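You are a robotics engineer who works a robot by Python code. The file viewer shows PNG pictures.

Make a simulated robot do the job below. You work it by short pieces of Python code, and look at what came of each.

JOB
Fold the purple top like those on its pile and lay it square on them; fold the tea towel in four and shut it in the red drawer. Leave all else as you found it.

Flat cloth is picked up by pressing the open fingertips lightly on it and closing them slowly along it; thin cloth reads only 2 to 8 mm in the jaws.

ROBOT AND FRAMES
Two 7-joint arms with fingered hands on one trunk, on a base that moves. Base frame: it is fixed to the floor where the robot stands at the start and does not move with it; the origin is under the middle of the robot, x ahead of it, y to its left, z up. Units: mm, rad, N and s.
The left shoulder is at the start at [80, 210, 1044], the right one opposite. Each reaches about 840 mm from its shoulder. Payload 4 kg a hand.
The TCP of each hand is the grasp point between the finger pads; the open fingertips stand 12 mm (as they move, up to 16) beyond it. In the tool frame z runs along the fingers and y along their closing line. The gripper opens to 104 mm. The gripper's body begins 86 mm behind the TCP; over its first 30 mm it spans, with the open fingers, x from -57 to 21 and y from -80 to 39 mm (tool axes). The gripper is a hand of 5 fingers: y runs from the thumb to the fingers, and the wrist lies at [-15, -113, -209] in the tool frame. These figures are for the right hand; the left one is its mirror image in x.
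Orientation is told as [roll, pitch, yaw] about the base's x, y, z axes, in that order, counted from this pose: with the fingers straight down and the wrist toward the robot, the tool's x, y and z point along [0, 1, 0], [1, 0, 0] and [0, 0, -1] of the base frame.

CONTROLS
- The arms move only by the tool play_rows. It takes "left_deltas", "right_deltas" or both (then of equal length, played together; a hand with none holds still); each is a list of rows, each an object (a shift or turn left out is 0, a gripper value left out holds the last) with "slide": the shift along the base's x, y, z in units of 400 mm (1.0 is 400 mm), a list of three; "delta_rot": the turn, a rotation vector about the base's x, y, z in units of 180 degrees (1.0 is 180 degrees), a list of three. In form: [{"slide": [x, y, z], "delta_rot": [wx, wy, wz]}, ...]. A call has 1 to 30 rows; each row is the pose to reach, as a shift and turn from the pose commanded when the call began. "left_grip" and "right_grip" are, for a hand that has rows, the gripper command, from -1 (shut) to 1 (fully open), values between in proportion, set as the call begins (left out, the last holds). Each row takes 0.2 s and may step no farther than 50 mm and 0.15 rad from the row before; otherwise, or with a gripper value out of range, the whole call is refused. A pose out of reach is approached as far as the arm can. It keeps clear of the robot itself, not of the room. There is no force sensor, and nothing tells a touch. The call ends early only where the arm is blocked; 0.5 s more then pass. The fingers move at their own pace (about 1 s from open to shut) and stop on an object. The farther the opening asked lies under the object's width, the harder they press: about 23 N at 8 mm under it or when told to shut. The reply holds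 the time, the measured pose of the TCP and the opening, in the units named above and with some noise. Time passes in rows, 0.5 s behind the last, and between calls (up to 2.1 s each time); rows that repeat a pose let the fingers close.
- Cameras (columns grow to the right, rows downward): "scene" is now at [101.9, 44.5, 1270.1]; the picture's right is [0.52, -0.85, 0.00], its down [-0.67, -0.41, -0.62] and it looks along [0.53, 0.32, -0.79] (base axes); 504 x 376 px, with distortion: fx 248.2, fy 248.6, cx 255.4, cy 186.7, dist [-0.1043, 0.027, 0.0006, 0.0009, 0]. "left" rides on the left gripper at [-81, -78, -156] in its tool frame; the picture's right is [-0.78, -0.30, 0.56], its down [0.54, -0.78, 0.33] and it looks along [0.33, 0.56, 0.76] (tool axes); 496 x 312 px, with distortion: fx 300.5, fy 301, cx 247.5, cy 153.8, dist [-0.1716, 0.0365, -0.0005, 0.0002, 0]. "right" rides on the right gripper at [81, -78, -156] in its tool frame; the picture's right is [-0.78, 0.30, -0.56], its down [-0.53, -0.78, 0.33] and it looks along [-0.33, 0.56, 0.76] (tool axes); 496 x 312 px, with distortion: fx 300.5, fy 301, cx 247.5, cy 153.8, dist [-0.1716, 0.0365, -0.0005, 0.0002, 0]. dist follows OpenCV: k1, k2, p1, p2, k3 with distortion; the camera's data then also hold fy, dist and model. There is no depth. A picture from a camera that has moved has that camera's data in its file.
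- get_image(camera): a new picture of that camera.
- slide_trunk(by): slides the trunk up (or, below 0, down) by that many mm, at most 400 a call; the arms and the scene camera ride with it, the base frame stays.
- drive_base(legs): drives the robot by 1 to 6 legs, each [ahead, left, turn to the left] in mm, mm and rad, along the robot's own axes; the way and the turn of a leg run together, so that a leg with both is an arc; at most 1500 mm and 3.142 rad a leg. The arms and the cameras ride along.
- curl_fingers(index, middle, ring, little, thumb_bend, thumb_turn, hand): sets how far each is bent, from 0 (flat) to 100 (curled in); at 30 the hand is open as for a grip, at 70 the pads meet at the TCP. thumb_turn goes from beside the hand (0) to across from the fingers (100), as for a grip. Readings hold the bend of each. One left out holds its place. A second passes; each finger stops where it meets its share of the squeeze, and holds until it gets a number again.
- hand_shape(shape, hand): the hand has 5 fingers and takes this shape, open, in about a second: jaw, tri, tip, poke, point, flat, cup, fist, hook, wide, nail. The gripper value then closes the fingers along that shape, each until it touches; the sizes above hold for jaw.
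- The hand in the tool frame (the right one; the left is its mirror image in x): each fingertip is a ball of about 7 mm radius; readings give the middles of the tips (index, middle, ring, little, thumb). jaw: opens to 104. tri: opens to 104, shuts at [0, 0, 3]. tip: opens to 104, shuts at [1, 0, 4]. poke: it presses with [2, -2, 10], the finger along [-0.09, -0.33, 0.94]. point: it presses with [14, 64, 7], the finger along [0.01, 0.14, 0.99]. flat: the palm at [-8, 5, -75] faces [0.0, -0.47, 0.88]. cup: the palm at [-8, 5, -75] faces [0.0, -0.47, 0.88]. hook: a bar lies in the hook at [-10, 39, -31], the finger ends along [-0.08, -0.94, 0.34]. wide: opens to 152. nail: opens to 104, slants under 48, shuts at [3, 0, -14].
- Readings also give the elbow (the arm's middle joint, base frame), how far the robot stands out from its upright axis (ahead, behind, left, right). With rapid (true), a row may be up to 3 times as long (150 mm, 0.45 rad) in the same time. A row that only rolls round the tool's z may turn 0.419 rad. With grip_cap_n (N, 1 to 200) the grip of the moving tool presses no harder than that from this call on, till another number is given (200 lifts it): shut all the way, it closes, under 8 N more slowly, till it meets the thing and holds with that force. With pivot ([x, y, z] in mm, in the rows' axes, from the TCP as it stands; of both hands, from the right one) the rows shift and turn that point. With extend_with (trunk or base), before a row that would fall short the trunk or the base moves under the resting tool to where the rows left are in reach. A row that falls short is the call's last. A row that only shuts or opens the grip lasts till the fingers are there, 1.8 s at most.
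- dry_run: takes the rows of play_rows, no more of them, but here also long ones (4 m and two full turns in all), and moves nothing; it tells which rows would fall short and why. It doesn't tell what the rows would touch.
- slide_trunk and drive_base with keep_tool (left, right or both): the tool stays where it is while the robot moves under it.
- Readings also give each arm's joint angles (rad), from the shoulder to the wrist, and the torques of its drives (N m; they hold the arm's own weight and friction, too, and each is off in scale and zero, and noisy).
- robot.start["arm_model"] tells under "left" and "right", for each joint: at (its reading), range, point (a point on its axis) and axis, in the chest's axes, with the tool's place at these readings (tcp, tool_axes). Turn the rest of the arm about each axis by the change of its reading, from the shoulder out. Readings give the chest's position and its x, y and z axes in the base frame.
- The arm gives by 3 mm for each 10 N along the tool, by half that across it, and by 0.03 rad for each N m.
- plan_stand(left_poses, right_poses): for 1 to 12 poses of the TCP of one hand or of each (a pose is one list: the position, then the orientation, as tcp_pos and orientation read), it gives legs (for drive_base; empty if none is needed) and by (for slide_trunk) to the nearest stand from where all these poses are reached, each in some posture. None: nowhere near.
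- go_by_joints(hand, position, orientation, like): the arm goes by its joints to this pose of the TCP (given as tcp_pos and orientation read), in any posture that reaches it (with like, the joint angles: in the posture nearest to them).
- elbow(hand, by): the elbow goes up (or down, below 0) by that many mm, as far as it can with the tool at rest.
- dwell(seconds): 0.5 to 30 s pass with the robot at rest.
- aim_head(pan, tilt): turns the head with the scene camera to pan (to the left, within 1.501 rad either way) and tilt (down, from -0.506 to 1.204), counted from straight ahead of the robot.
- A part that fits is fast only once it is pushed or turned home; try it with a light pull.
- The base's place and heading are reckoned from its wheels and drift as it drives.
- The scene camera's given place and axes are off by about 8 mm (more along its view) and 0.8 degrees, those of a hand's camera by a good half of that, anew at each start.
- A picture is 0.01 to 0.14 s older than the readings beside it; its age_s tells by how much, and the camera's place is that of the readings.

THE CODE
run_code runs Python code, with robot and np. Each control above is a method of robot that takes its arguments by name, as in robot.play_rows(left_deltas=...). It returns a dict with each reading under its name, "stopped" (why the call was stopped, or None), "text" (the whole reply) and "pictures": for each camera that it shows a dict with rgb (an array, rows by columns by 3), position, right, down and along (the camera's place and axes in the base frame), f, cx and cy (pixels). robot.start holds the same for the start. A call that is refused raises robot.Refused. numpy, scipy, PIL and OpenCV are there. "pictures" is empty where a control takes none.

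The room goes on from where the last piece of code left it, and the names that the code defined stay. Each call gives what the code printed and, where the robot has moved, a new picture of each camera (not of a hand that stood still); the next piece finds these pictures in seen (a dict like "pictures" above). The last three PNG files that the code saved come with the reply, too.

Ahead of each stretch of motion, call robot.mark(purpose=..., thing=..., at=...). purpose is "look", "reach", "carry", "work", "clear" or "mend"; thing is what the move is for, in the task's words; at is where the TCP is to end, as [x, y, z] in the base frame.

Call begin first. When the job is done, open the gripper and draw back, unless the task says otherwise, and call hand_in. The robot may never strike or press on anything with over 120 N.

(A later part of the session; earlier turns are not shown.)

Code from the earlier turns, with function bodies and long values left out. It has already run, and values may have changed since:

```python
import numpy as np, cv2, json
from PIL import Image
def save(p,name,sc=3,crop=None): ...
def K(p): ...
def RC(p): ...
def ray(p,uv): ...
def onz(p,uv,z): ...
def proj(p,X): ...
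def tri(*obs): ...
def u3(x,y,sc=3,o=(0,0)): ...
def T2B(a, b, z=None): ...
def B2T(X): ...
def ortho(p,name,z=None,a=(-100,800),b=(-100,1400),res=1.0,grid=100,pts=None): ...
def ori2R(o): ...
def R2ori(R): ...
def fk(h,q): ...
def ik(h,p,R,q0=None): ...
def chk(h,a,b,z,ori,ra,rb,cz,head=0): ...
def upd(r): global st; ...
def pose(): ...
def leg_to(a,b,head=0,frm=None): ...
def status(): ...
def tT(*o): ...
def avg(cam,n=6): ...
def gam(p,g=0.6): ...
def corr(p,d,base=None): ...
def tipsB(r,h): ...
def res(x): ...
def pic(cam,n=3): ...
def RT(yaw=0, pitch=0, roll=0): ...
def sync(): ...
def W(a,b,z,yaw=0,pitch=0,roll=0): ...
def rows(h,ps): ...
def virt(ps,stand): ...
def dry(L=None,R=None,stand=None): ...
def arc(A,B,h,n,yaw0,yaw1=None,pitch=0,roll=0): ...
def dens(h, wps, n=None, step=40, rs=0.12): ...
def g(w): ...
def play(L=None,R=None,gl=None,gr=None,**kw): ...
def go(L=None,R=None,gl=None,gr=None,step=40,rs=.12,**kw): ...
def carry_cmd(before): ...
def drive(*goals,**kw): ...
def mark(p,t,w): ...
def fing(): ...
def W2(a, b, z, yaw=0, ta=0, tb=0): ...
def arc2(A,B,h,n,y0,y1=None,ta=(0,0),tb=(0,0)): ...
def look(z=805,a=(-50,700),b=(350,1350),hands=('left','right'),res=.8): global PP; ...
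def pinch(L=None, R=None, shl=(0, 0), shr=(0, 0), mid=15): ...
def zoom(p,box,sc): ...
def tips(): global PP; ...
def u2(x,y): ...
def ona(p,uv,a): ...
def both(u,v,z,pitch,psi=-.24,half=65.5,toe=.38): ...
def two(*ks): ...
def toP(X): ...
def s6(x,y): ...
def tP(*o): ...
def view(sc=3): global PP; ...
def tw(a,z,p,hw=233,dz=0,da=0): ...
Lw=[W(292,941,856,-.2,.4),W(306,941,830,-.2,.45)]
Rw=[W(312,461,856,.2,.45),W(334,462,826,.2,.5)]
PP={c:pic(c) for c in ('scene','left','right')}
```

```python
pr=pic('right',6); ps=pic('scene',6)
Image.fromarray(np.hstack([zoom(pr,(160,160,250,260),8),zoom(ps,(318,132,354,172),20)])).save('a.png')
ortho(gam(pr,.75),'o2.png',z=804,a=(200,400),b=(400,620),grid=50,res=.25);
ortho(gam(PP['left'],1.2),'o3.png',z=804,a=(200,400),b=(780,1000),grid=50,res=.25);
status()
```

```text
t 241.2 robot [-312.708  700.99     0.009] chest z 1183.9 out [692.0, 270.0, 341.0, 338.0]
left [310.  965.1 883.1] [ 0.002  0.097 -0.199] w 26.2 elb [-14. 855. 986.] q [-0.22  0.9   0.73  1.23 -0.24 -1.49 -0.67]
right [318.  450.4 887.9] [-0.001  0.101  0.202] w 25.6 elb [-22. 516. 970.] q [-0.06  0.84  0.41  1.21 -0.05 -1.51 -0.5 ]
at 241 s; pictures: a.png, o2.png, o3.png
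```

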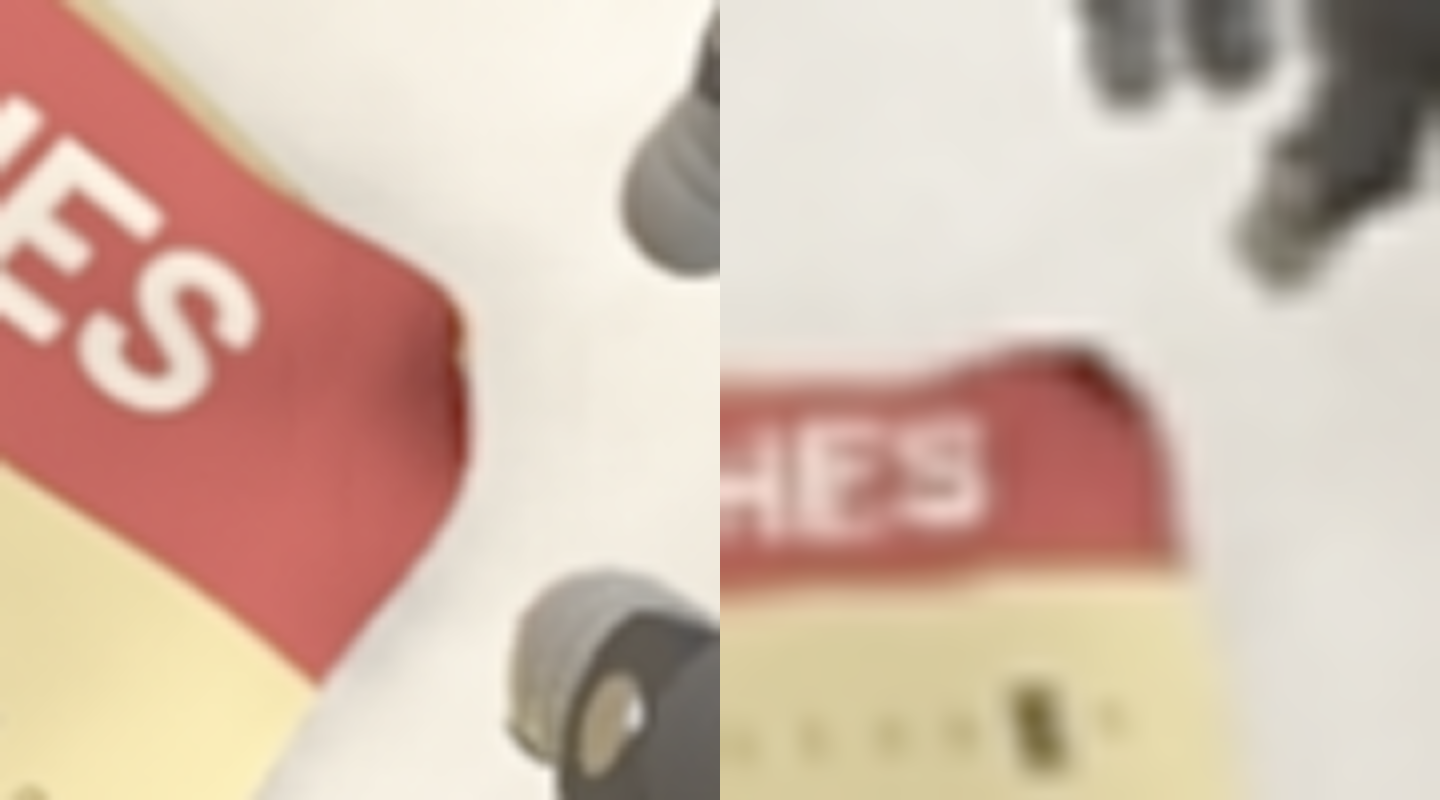

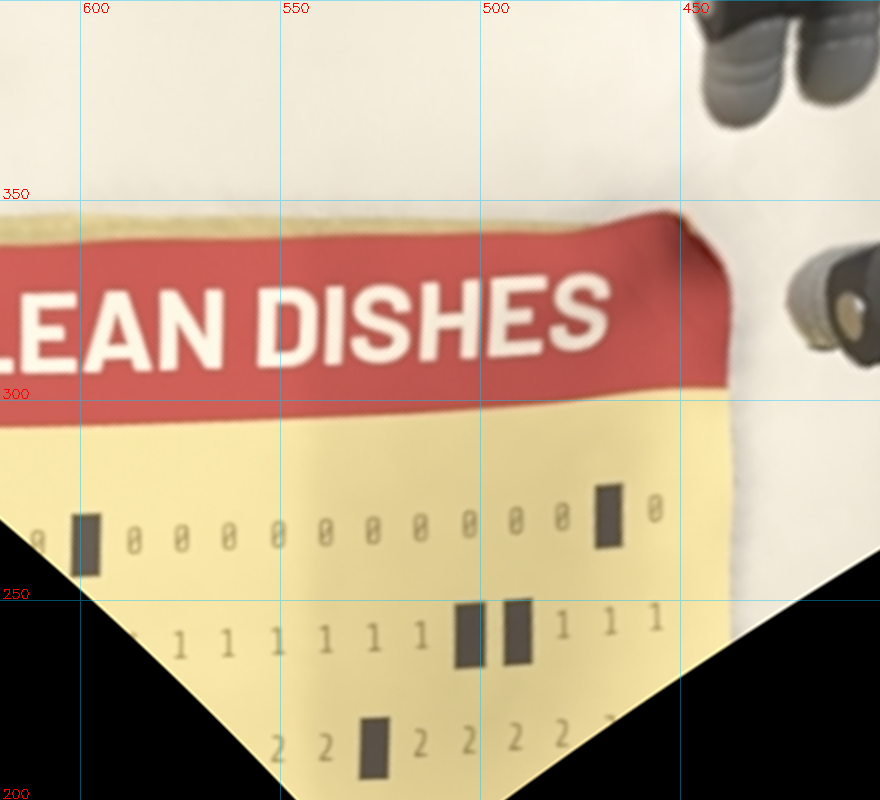

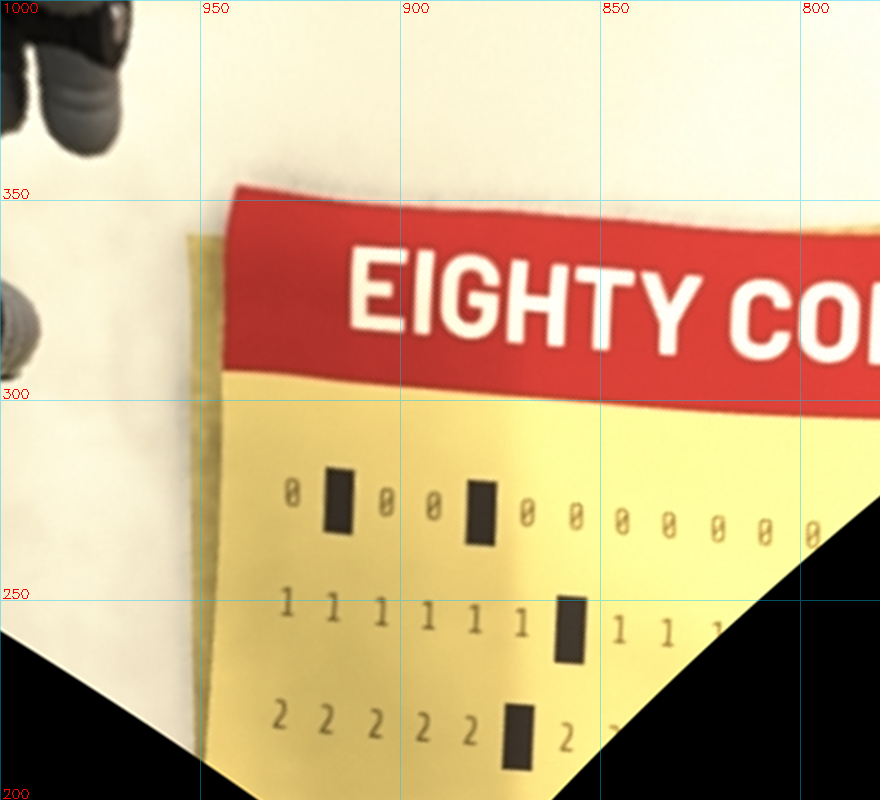

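```python
def fold2(y0,y1,p1):
    return [W(266,467,850,y0,0),W(266,467,808,y0,0),W(266,500,870,y0,0),W(266,580,945,y0*.8+y1*.2,.1),W(266,694,975,(y0+y1)/2,.25),W(266,810,940,y1,p1*.8),W(266,880,870,y1,p1),W(266,903,822,y1,p1)]
for y0,y1,p1 in [(1.57,1.57,.5),(1.57,1.57,.3),(1.3,1.3,.5)]:
    print(y0,y1,p1,dry(None,fold2(y0,y1,p1)).split('\n')[0])
print(robot.start['arm_model']['right'])
```

```text
1.57 1.57 0.5 right hand would fall short: row 7, 8 (row 7: joint 4 at its end (1 is at the shoulder); short by 71.0 mm and 0.07 rad; no clear posture reaches the last pose from here; it does with the base 71.0 mm ahead and 71.0 to the left and the trunk moved by -150.0; with extend_with the robot looks for a place from which the rows are in reach)
1.57 1.57 0.3 right hand would fall short: row 7, 8 (row 7: joint 4 at its end (1 is at the shoulder); short by 30.0 mm and 0.017 rad; no clear posture reaches the last pose from here; it does with the base 71.0 mm ahead and 71.0 to the left; it does with the tool turned by [0.454, -0.227, 0.105] rad about the base axes; with extend_with the robot looks for a place from which the rows are in reach)
1.3 1.3 0.5 right hand would fall short: row 7, 8 (row 7: joint 4 at its end (1 is at the shoulder); short by 63.0 mm and 0.07 rad; no clear posture reaches the last pose from here; it does with the base 71.0 mm ahead and 71.0 to the left and the trunk moved by -150.0; with extend_with the robot looks for a place from which the rows are in reach)
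{'at': [-0.88593, 0.7676, 0.02426, 1.76121, -0.54891, -2.00713, 0.49498], 'range': [[-1.8675, 1.8675], [-1.15192, 2.16421], [-2.56563, 2.56563], [0.03491, 2.56563], [-2.86234, 2.86234], [-2.00713, 2.00713], [-3.00197, 3.00197]], 'point': [[78.1, -211.5, 69.9], [78.2, -211.4, -0.1], [117.8, -162.9, -64.7], [200.9, -60.6, -229.4], [227.0, -32.0, -139.3], [304.6, 55.5, 27.8], [346.9, 55.6, -28.0]], 'axis': [[0.0017, 0.0014, -1.0], [0.7745, -0.6325, 0.0005], [0.4405, 0.5389, -0.718], [0.7633, -0.6458, -0.0164], [0.3806, 0.4291, 0.8191], [0.3789, -0.8804, 0.2852], [0.6037, 0.0015, -0.7972]], 'slides': [False, False, False, False, False, False, False], 'tcp': [418.6, 70.9, -181.1], 'tool_axes': [[-0.0001, 1.0, 0.0018], [1.0, 0.0001, 0.0023], [0.0023, 0.0018, -1.0]]}
at 241 s; pictures: scene
```

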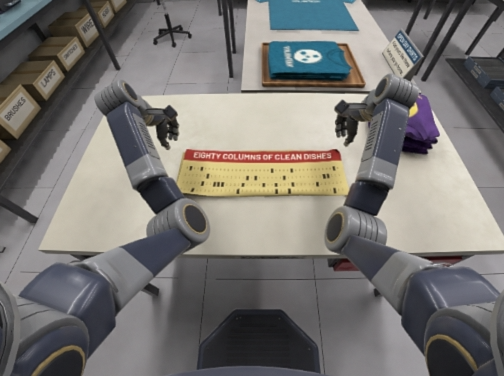

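```python
def fold2L(y0,p0,p1):
    return [W(280,800,930,y0*.5,0),W(266,560,900,y0,p0),W(266,467,850,y0,p0),W(266,467,808,y0,p0),W(266,500,870,y0,p0-.05),W(266,580,945,y0,-.2),W(266,694,975,y0,-.35),W(266,810,940,y0,p1*.85),W(266,880,870,y0,p1),W(266,903,822,y0,p1)]
Rp=[W(100,330,980,.1,-.2)]*10
for stand in [None,(-285,701,0,1184),(-285,640,0,1184),(-285,590,0,1184),(-285,590,0,1230)]:
  for y0,p0,p1 in [(-1.57,0,-.6),(-1.4,0,-.6)]:
    print(stand,y0,p1,dry(fold2L(y0,p0,p1),Rp,stand=stand).split('\nleft finger')[0][:330])
```

```text
None -1.57 -0.6 left hand would fall short: row 3, 4, 5, 10 (row 3: joint 4 at its end (1 is at the shoulder); short by 44.0 mm and 0.0 rad; the last pose is in reach with the trunk moved by -50.0 mm; with extend_with the robot looks for a place from which the rows are in reach)
None -1.4 -0.6 left hand would fall short: row 3, 4 (row 3: joint 4 at its end (1 is at the shoulder); short by 12.0 mm and 0.0 rad; another posture of the arm reaches the last pose; with extend_with the robot looks for a place from which the rows are in reach)
(-285, 701, 0, 1184) -1.57 -0.6 left hand would fall short: row 4 (row 4: joint 4 at its end (1 is at the shoulder); short by 31.0 mm and 0.0 rad; another posture of the arm reaches the last pose; with extend_with the robot looks for a place from which the rows are in reach)
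(-285, 701, 0, 1184) -1.4 -0.6 every row is in reach
(-285, 640, 0, 1184) -1.57 -0.6 left hand would fall short: row 10 (row 10: joint 4 at its end (1 is at the shoulder); short by 9.0 mm and 0.0 rad; the last pose is in reach with the trunk moved by -50.0 mm; with extend_with the robot looks for a place from which the rows are in reach)
(-285, 640, 0, 1184) -1.4 -0.6 every row is in reach
(-285, 590, 0, 1184) -1.57 -0.6 left hand would fall short: row 10 (row 10: joint 4 at its end (1 is at the shoulder); short by 52.0 mm and 0.0 rad; the last pose is in reach with the trunk moved by -100.0 mm; with extend_with the robot looks for a place from which the rows are in reach)
(-285, 590, 0, 1184) -1.4 -0.6 every row is in reach
(-285, 590, 0, 1230) -1.57 -0.6 left hand would fall short: row 9, 10 (row 9: joint 4 at its end (1 is at the shoulder); short by 23.0 mm and 0.017 rad; the last pose is in reach with the trunk moved by -150.0 mm; with extend_with the robot looks for a place from which the rows are in reach)
(-285, 590, 0, 1230) -1.4 -0.6 left hand would fall short: row 10 (row 10: joint 4 at its end (1 is at the shoulder); short by 34.0 mm and 0.0 rad; the last pose is in reach with the trunk moved by -50.0 mm; with extend_with the robot looks for a place from which the rows are in reach)
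at 241 s; pictures: scene
```

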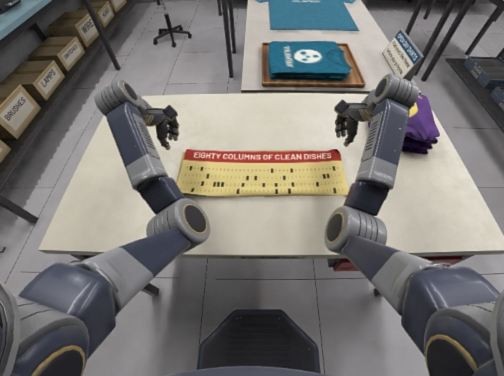

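```python
S=(-283,635,0,1184)
t=dry(fold2L(-1.52,0,-.5),Rp,stand=S); print(t[:200])
if t.startswith('every'):
    mark('reach','tea towel',W(262,467,808))
    go([W(285,830,925,-.7,0),W(234,640,915,-1.3,0)],[W(220,430,950,.2,0),W(40,400,985,.15,-.25)],gl=34,step=45,rs=.14)
    drive(S[:3])
    go([W(262,500,880,-1.52,0),W(262,470,845,-1.52,0)])
    status(); fing()
    PP={c:pic(c) for c in ('scene','left')}
    ortho(gam(PP['scene'],.75),'o.png',z=804,a=(100,450),b=(380,1020),grid=50,res=.5)
    save(gam(PP['left'],.8),'l.png',2)
    ortho(gam(PP['left'],.8),'o2.png',z=804,a=(150,400),b=(380,680),grid=50,res=.33)
```

```text
every row is in reach
left fingertips at the last pose, as now bent (base frame): [[499.0, 1051.0, 827.0], [515.0, 1057.0, 827.0], [530.0, 1063.0, 831.0], [542.0, 1073.0, 842.0], [493.0, 1087.0, 808.0
t 246.7 robot [-282.289  636.812    0.   ] chest z 1185.2 out [607.0, 270.0, 299.0, 395.0]
left [260.6 469.2 844.8] [-0.001 -0.002 -1.522] w 33.2 elb [ -12.  685. 1016.] q [-0.66  1.03  0.48  0.67  0.18 -1.38 -1.19]
right [ 63.  330.7 983.2] [-0.004 -0.248  0.142] w 25.5 elb [-150.  414.  890.] q [ 0.39  0.24  0.53  2.43  0.72 -2.01 -0.56]
left 33.2 [[256.0, 445.0, 841.0], [272.0, 445.0, 841.0], [289.0, 446.0, 845.0], [303.0, 444.0, 856.0], [260.0, 495.0, 841.0]] dz -0.2 tq [0.06, 15.65, -0.1, 6.07, 0.84, 0.35, -0.11]
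right 25.5 [[82.0, 340.0, 984.0], [85.0, 323.0, 985.0], [88.0, 307.0, 988.0], [87.0, 291.0, 1000.0], [44.0, 328.0, 975.0]] dz -0.3 tq [-0.34, 4.71, -0.61, 1.74, 0.41, 0.98, 0.12]
at 247 s; pictures: scene, right, left, o.png, l.png, o2.png
```

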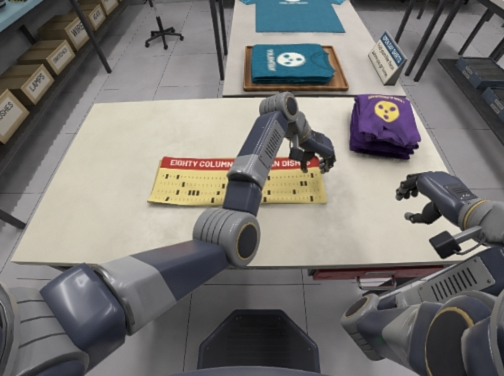

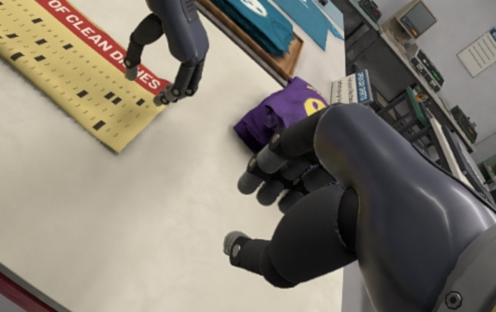

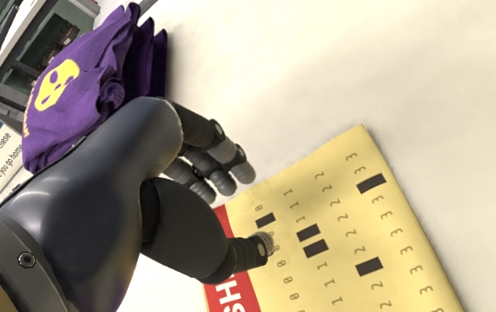

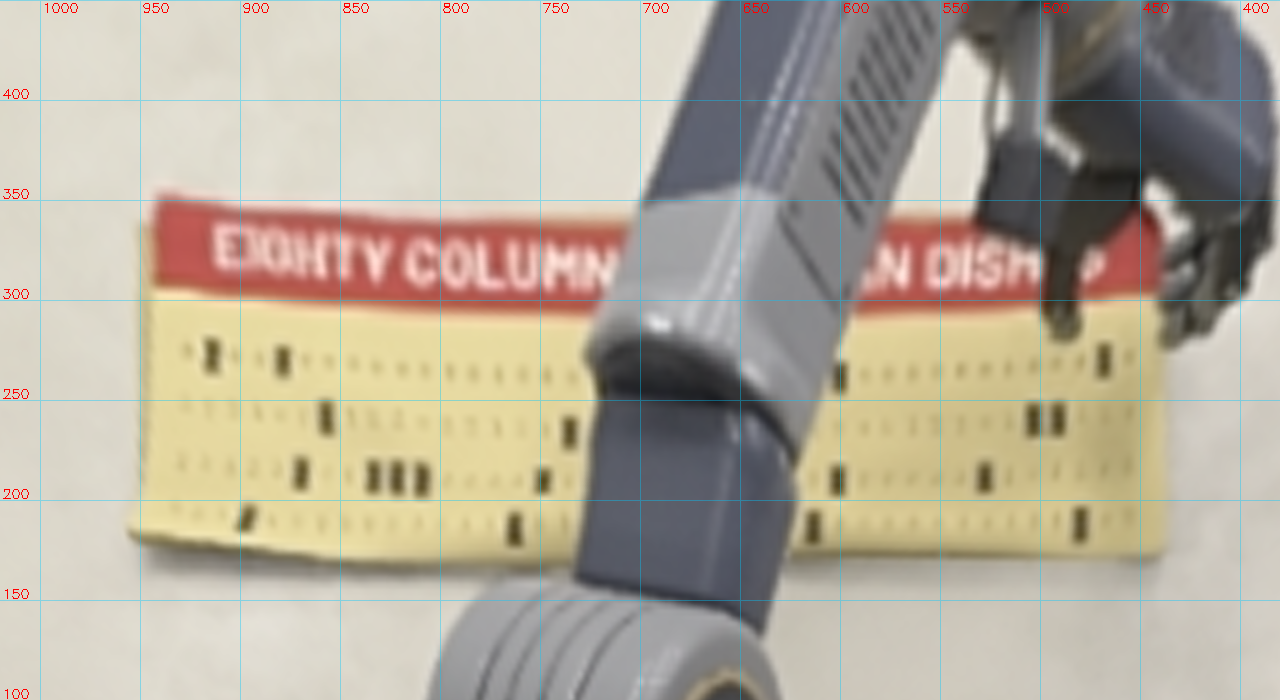

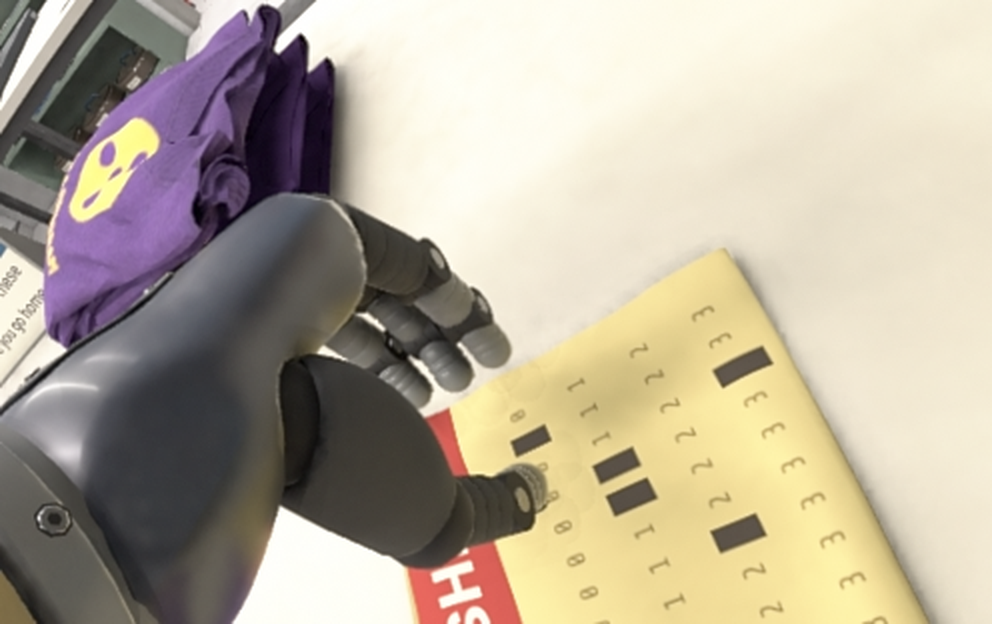

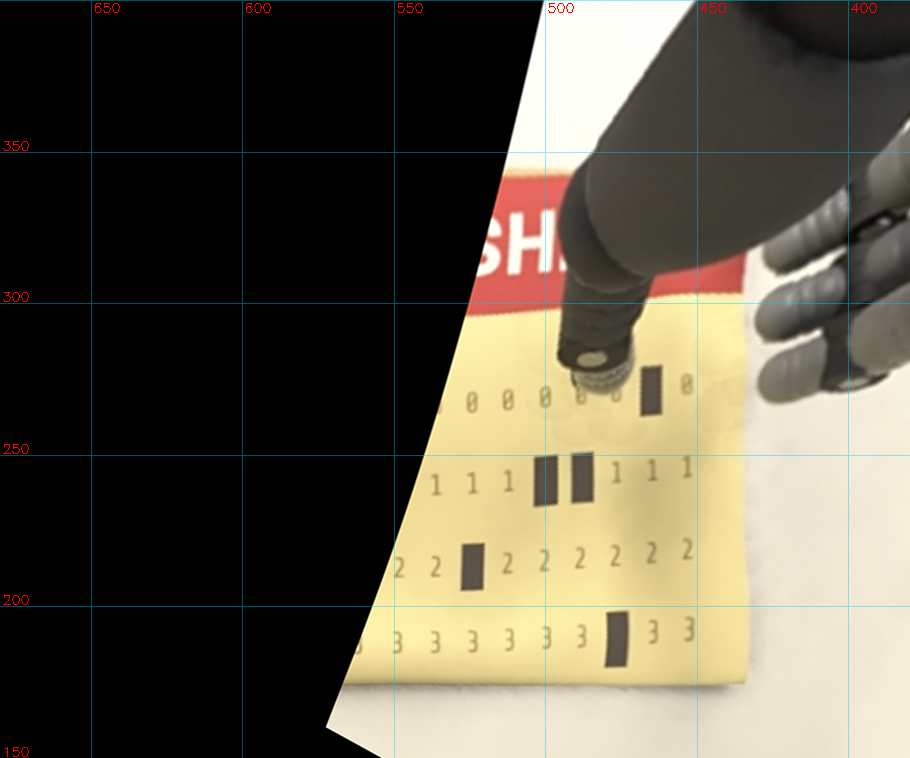

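```python
go([W(264,472,822,-1.52,0),W(264,472,808,-1.52,0)],step=15)
fing()
pinch(L=True,shl=(0,15),mid=16)
fing()
mark('work','tea towel',W(264,903,822))
go([W(264,490,825,-1.52,0),W(264,503,865,-1.52,-.05)],step=15)
fing()
PP={c:pic(c) for c in ('scene','left','right')}
save(gam(PP['scene'],.7),'a.png',6,crop=(140,110,370,225))
save(gam(PP['left'],.8),'l.png',2); save(gam(PP['right'],.6),'r.png',5,crop=(0,0,250,180))
```

```text
left 33.8 [[259.0, 446.0, 810.0], [276.0, 447.0, 811.0], [293.0, 447.0, 814.0], [306.0, 445.0, 825.0], [263.0, 496.0, 810.0]] dz 5.6 tq [0.66, 10.77, -0.27, 2.7, -0.33, 0.4, -0.28]
right 25.5 [[80.0, 339.0, 984.0], [83.0, 322.0, 985.0], [86.0, 306.0, 988.0], [86.0, 290.0, 1000.0], [42.0, 328.0, 975.0]] dz -0.4 tq [-0.86, 4.31, -1.18, 2.26, 0.31, 1.03, 0.13]
left 13.6 [[261.0, 474.0, 809.0], [277.0, 475.0, 809.0], [295.0, 477.0, 811.0], [309.0, 476.0, 825.0], [265.0, 490.0, 812.0]] dz 4.0 tq [0.72, 10.1, -0.18, 3.48, -0.43, -0.12, -0.23]
right 25.5 [[81.0, 338.0, 984.0], [84.0, 322.0, 985.0], [87.0, 306.0, 988.0], [87.0, 289.0, 1000.0], [43.0, 327.0, 975.0]] dz -0.4 tq [0.1, 4.29, -0.96, 2.12, 0.36, 1.01, 0.17]
left 7.7 [[261.0, 491.0, 861.0], [278.0, 493.0, 861.0], [295.0, 498.0, 864.0], [310.0, 497.0, 878.0], [265.0, 507.0, 863.0]] dz -0.2 tq [0.37, 16.29, -0.69, 5.33, 0.82, 0.3, -0.05]
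right 25.5 [[81.0, 338.0, 984.0], [84.0, 322.0, 985.0], [87.0, 306.0, 988.0], [87.0, 290.0, 1000.0], [43.0, 327.0, 975.0]] dz -0.4 tq [-0.33, 4.35, -1.32, 2.0, 0.4, 0.98, 0.11]
at 251 s; pictures: scene, left, a.png, l.png, r.png
```

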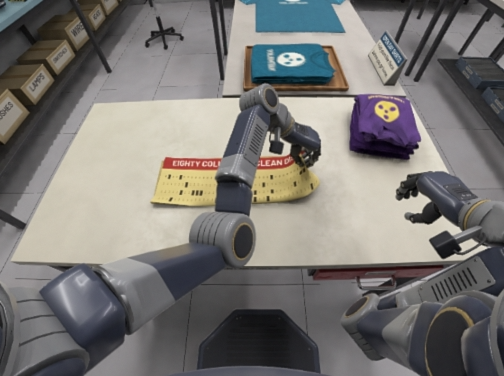

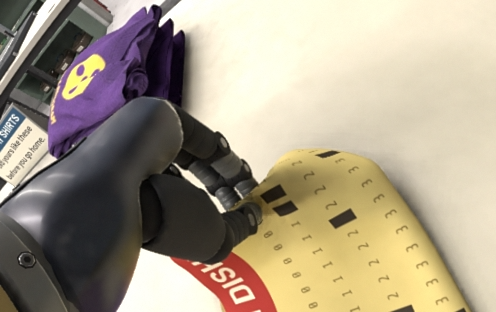

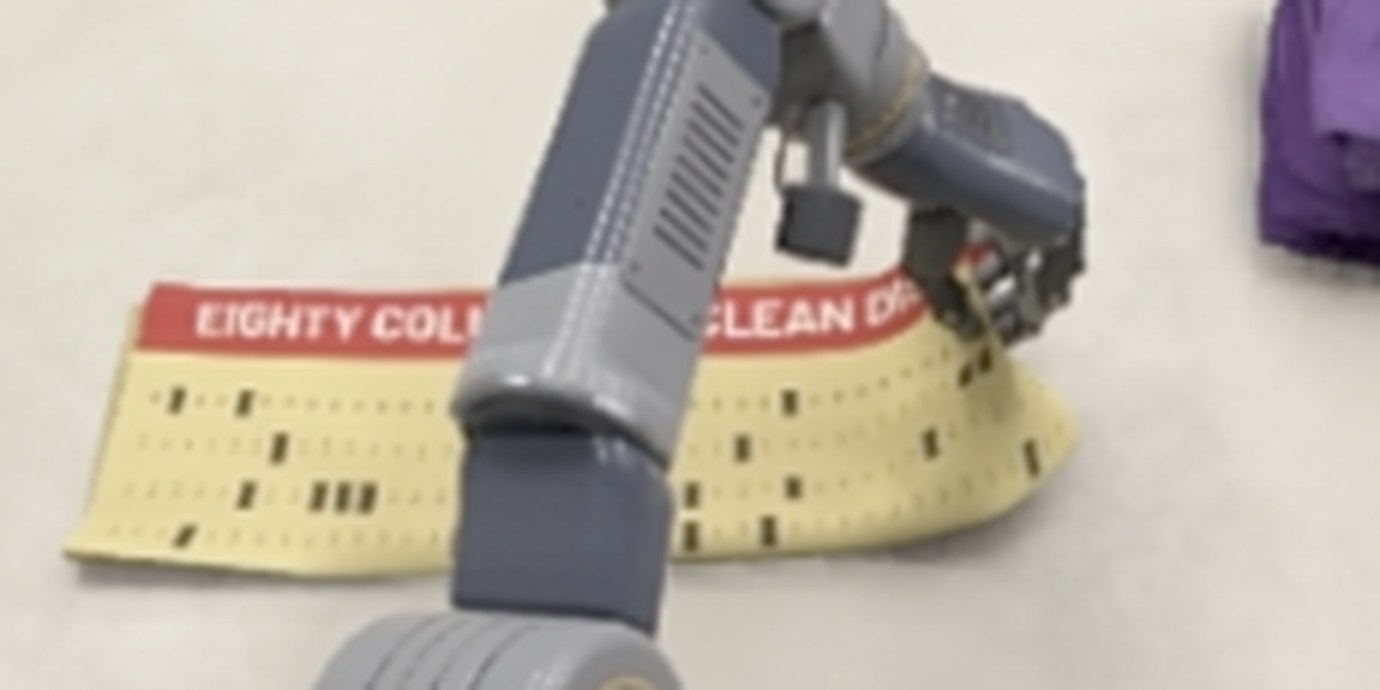

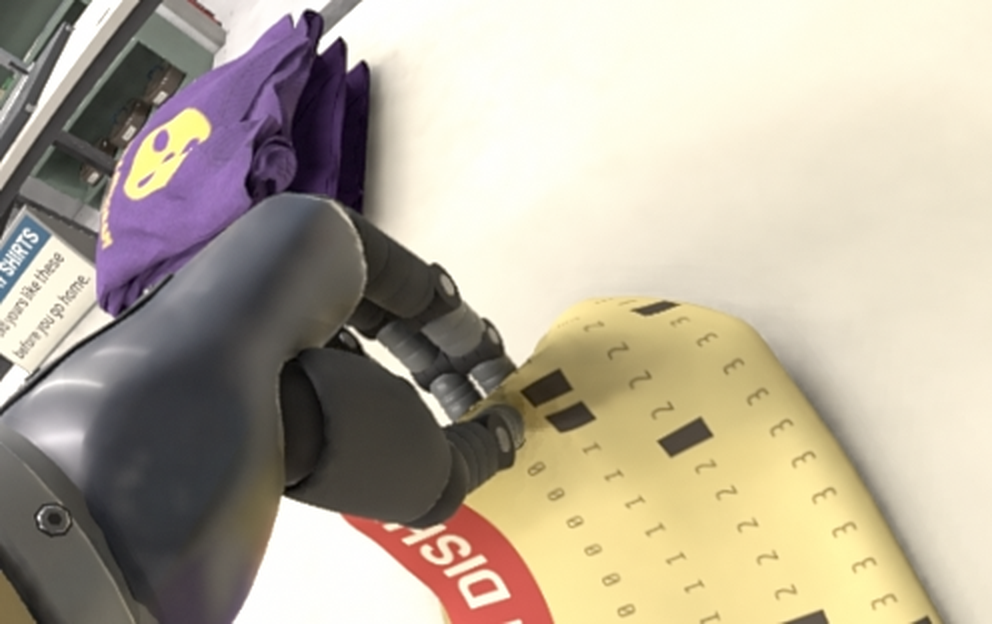

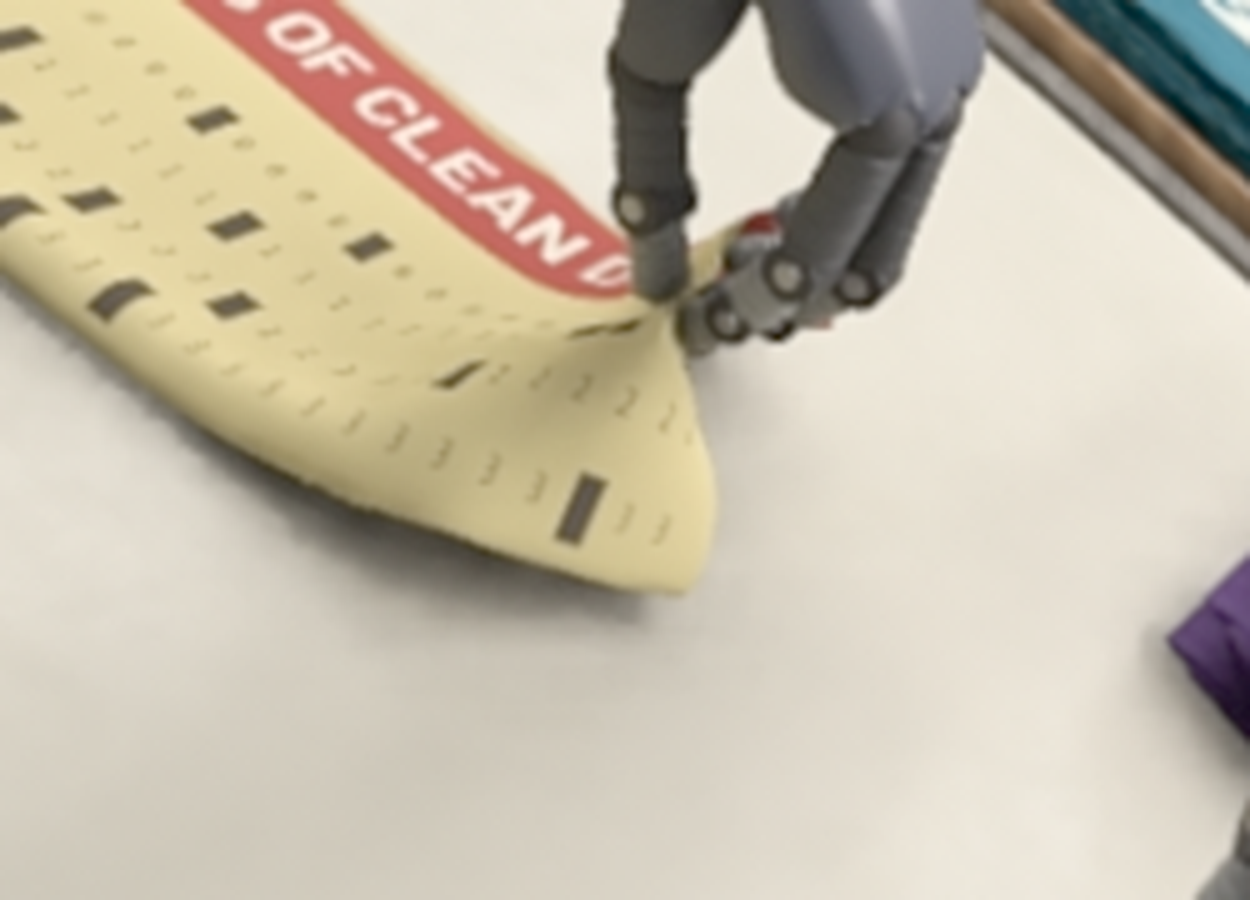

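```python
go([W(264,560,937,-1.52,-.12),W(264,640,976,-1.52,-.22),W(264,720,980,-1.52,-.32),W(264,800,950,-1.52,-.42),W(264,850,900,-1.52,-.5)],step=32)
fing()
PP={c:pic(c) for c in ('scene','left','right')}
ortho(gam(PP['scene'],.75),'o.png',z=804,a=(100,450),b=(450,1090),grid=50,res=.5)
save(gam(PP['left'],.8),'l.png',2); save(gam(PP['scene'],.7),'a.png',6,crop=(100,90,330,225))
```

```text
left 4.1 [[261.0, 840.0, 903.0], [278.0, 842.0, 902.0], [295.0, 849.0, 902.0], [310.0, 855.0, 915.0], [265.0, 855.0, 898.0]] dz 1.0 tq [-0.11, 13.94, 1.33, 5.6, 1.22, -0.05, -0.07]
right 25.5 [[82.0, 340.0, 984.0], [85.0, 323.0, 985.0], [88.0, 307.0, 988.0], [87.0, 291.0, 1001.0], [44.0, 329.0, 975.0]] dz -0.1 tq [-0.32, 4.36, -0.67, 2.02, 0.45, 0.93, 0.16]
at 255 s; pictures: scene, left, o.png, l.png, a.png
```

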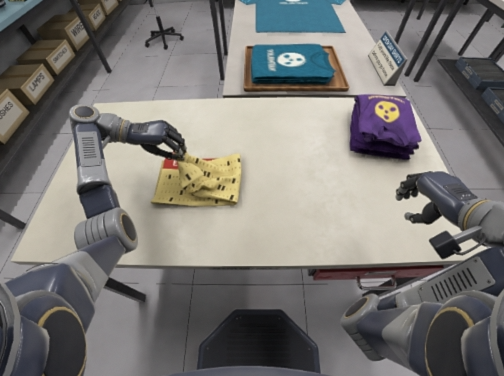

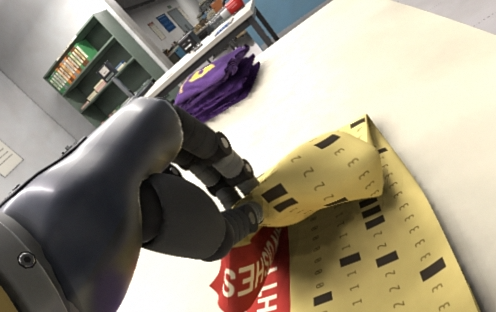

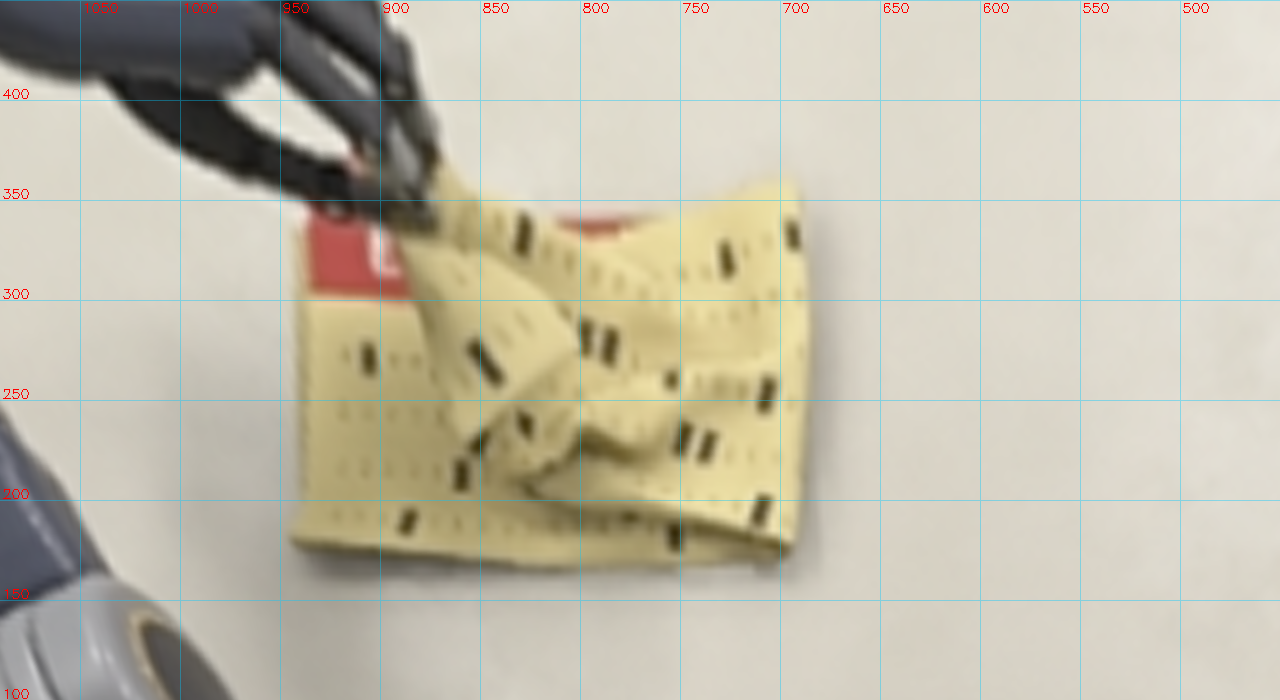

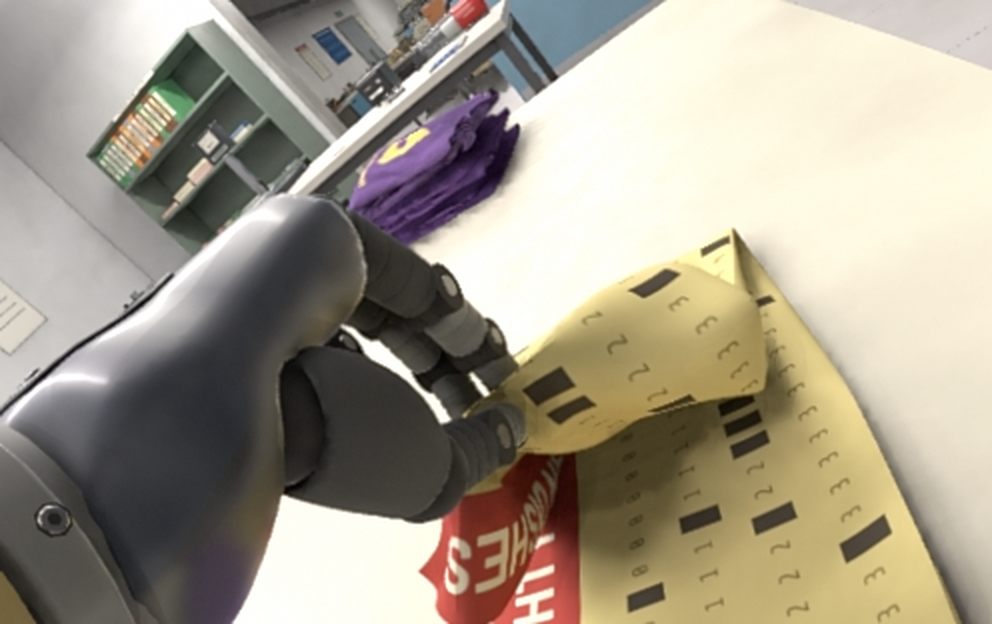

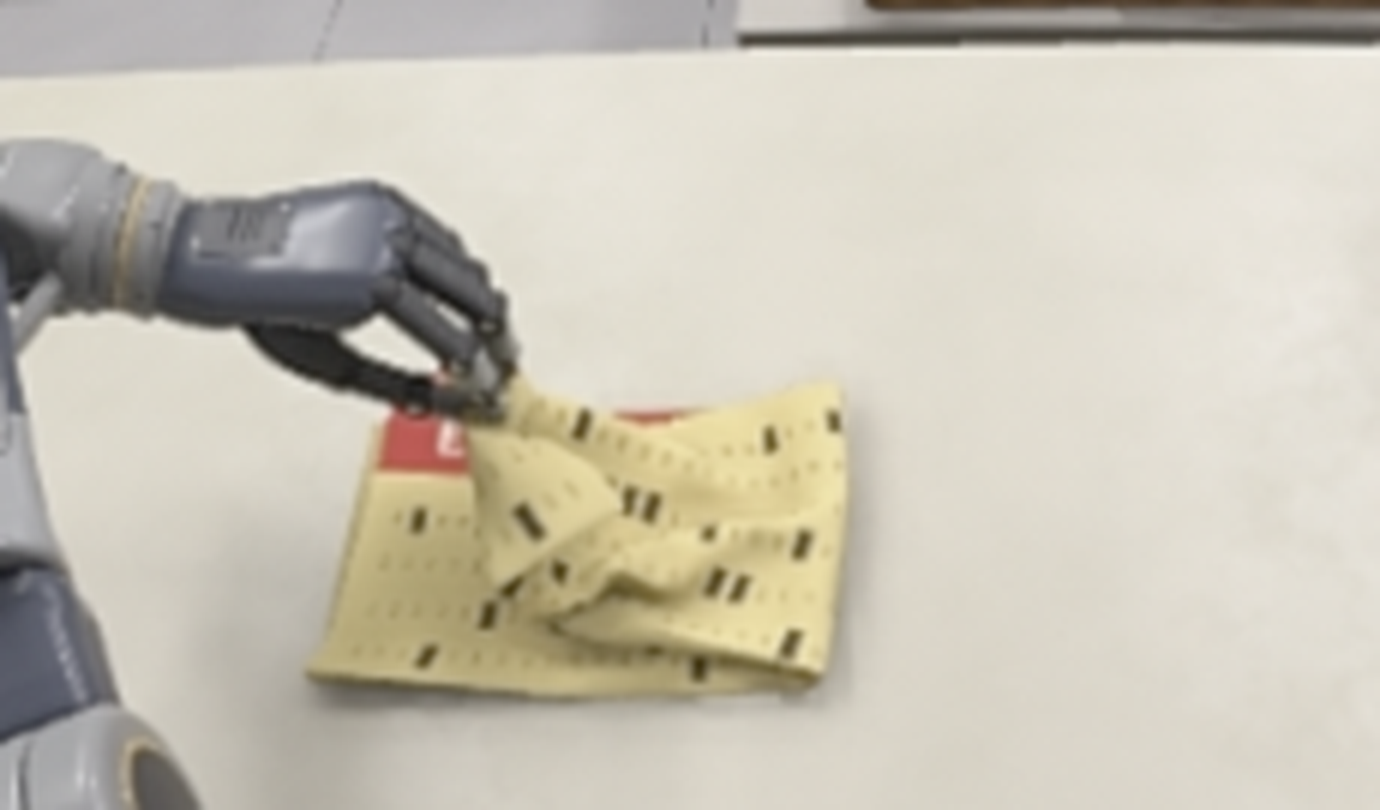

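```python
ps=pic('scene',8); pl=pic('left',6); pr=pic('right',6)
Image.fromarray(zoom(ps,(145,135,255,215),13)).save('a.png')
Image.fromarray(zoom(pl,(170,100,420,312),5)).save('l.png')
save(gam(pr,.6),'r.png',2)
print(tT((pl,u2(420,570)),(ps,(173.3,152.5))))
print(tT((pl,u2(733,230)),(ps,(100+822/6,90+678/6))))
```

```text
(array([310.3, 880.9, 875.9]), array([5.3, 5.3]))
(array([172.6, 691.2, 811.6]), array([2.4, 2.4]))
at 255 s; pictures: a.png, l.png, r.png
```

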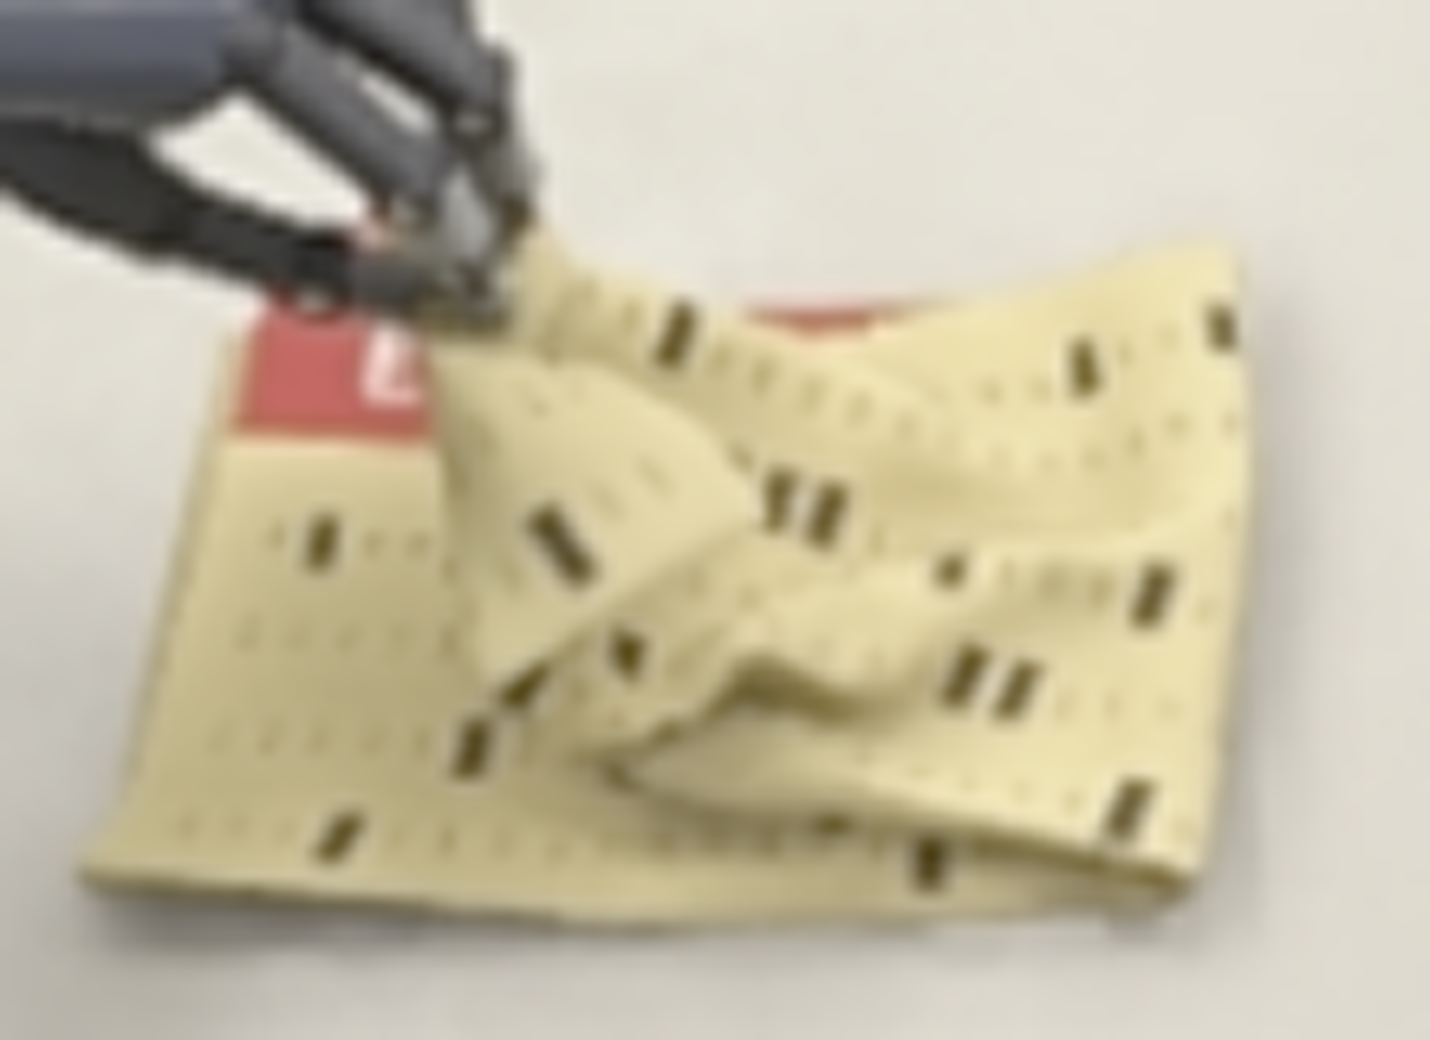

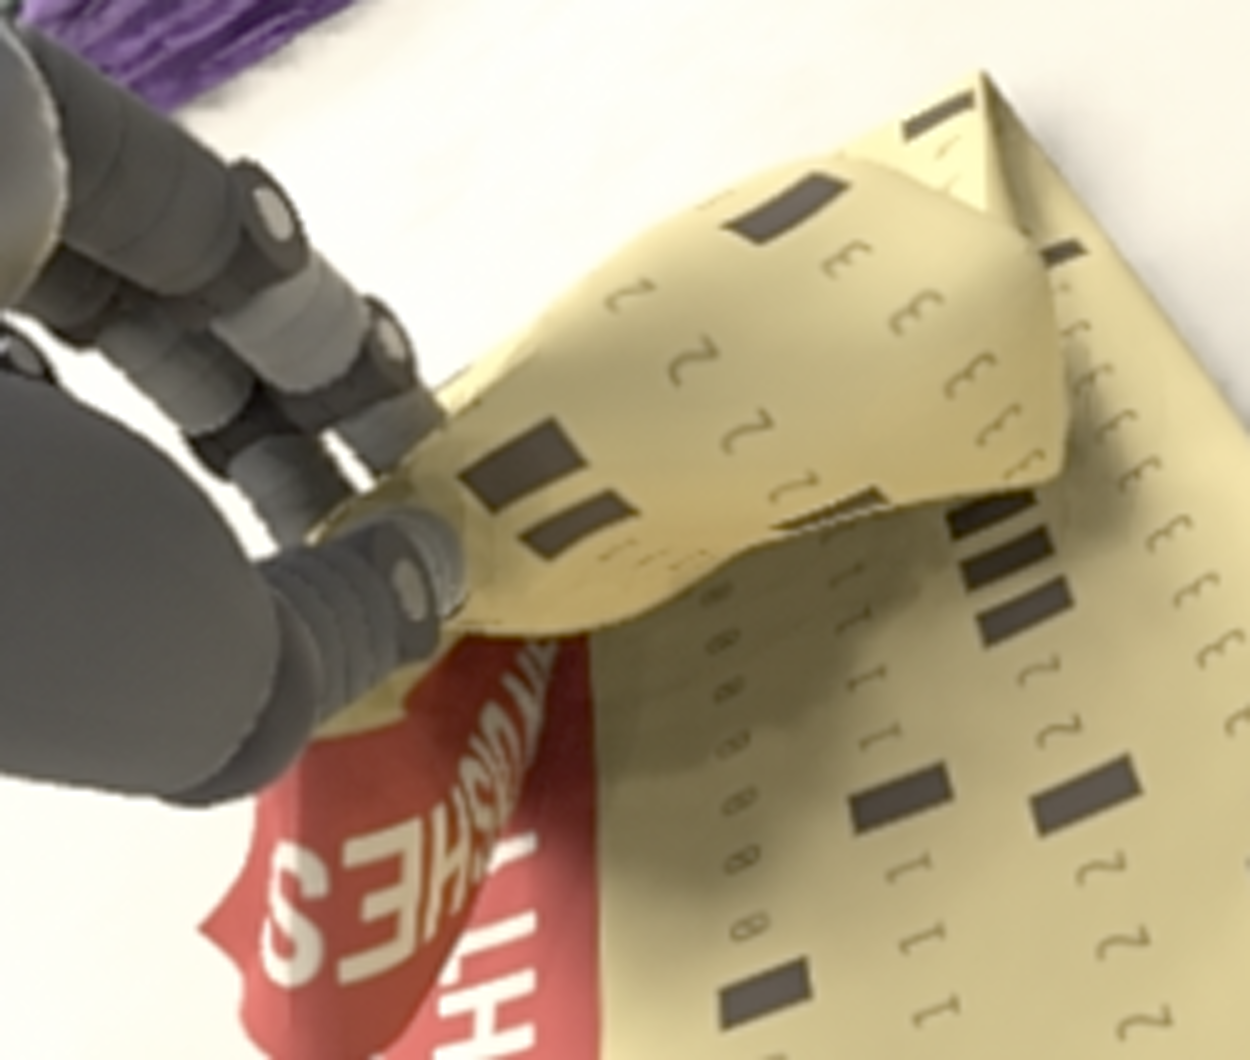

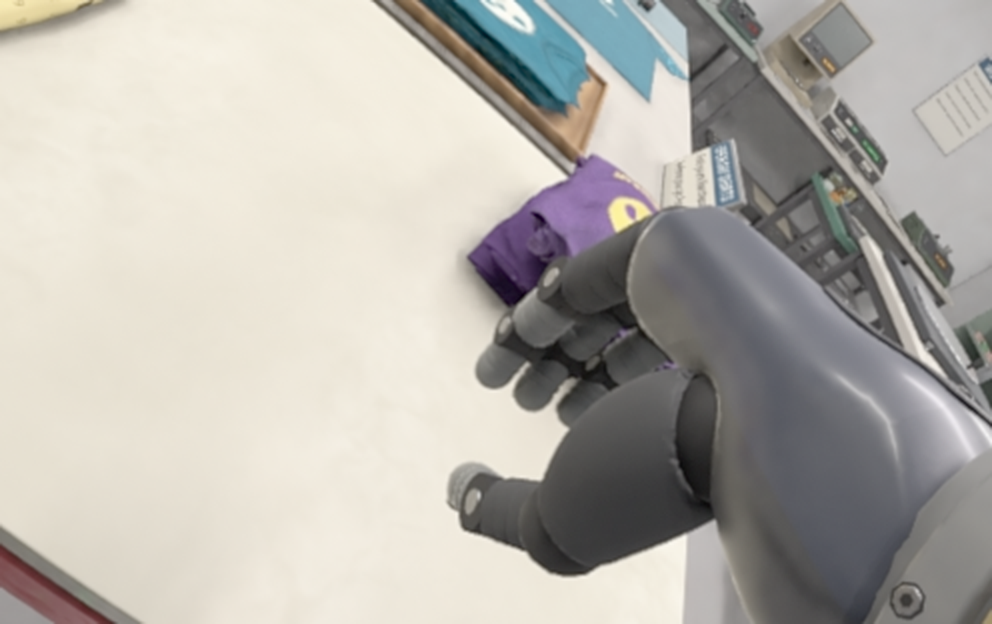

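```python
go([W(264,874,866,-1.52,-.5),W(260,888,830,-1.52,-.5)],step=20)
fing()
ps=pic('scene',6); pl=pic('left',4)
ortho(gam(ps,.75),'o.png',z=808,a=(100,420),b=(620,1040),grid=50,res=.35)
save(gam(pl,.8),'l.png',2)
```

```text
left 4.4 [[256.0, 878.0, 831.0], [274.0, 879.0, 831.0], [291.0, 886.0, 831.0], [305.0, 892.0, 844.0], [261.0, 893.0, 826.0]] dz -0.7 tq [0.2, 13.86, 1.1, 5.59, 0.95, -0.37, -0.05]
right 25.5 [[82.0, 340.0, 984.0], [85.0, 323.0, 985.0], [88.0, 307.0, 988.0], [87.0, 291.0, 1001.0], [44.0, 329.0, 975.0]] dz 0.1 tq [-0.23, 4.05, -1.07, 2.19, 0.42, 0.99, 0.1]
at 257 s; pictures: scene, left, o.png, l.png
```

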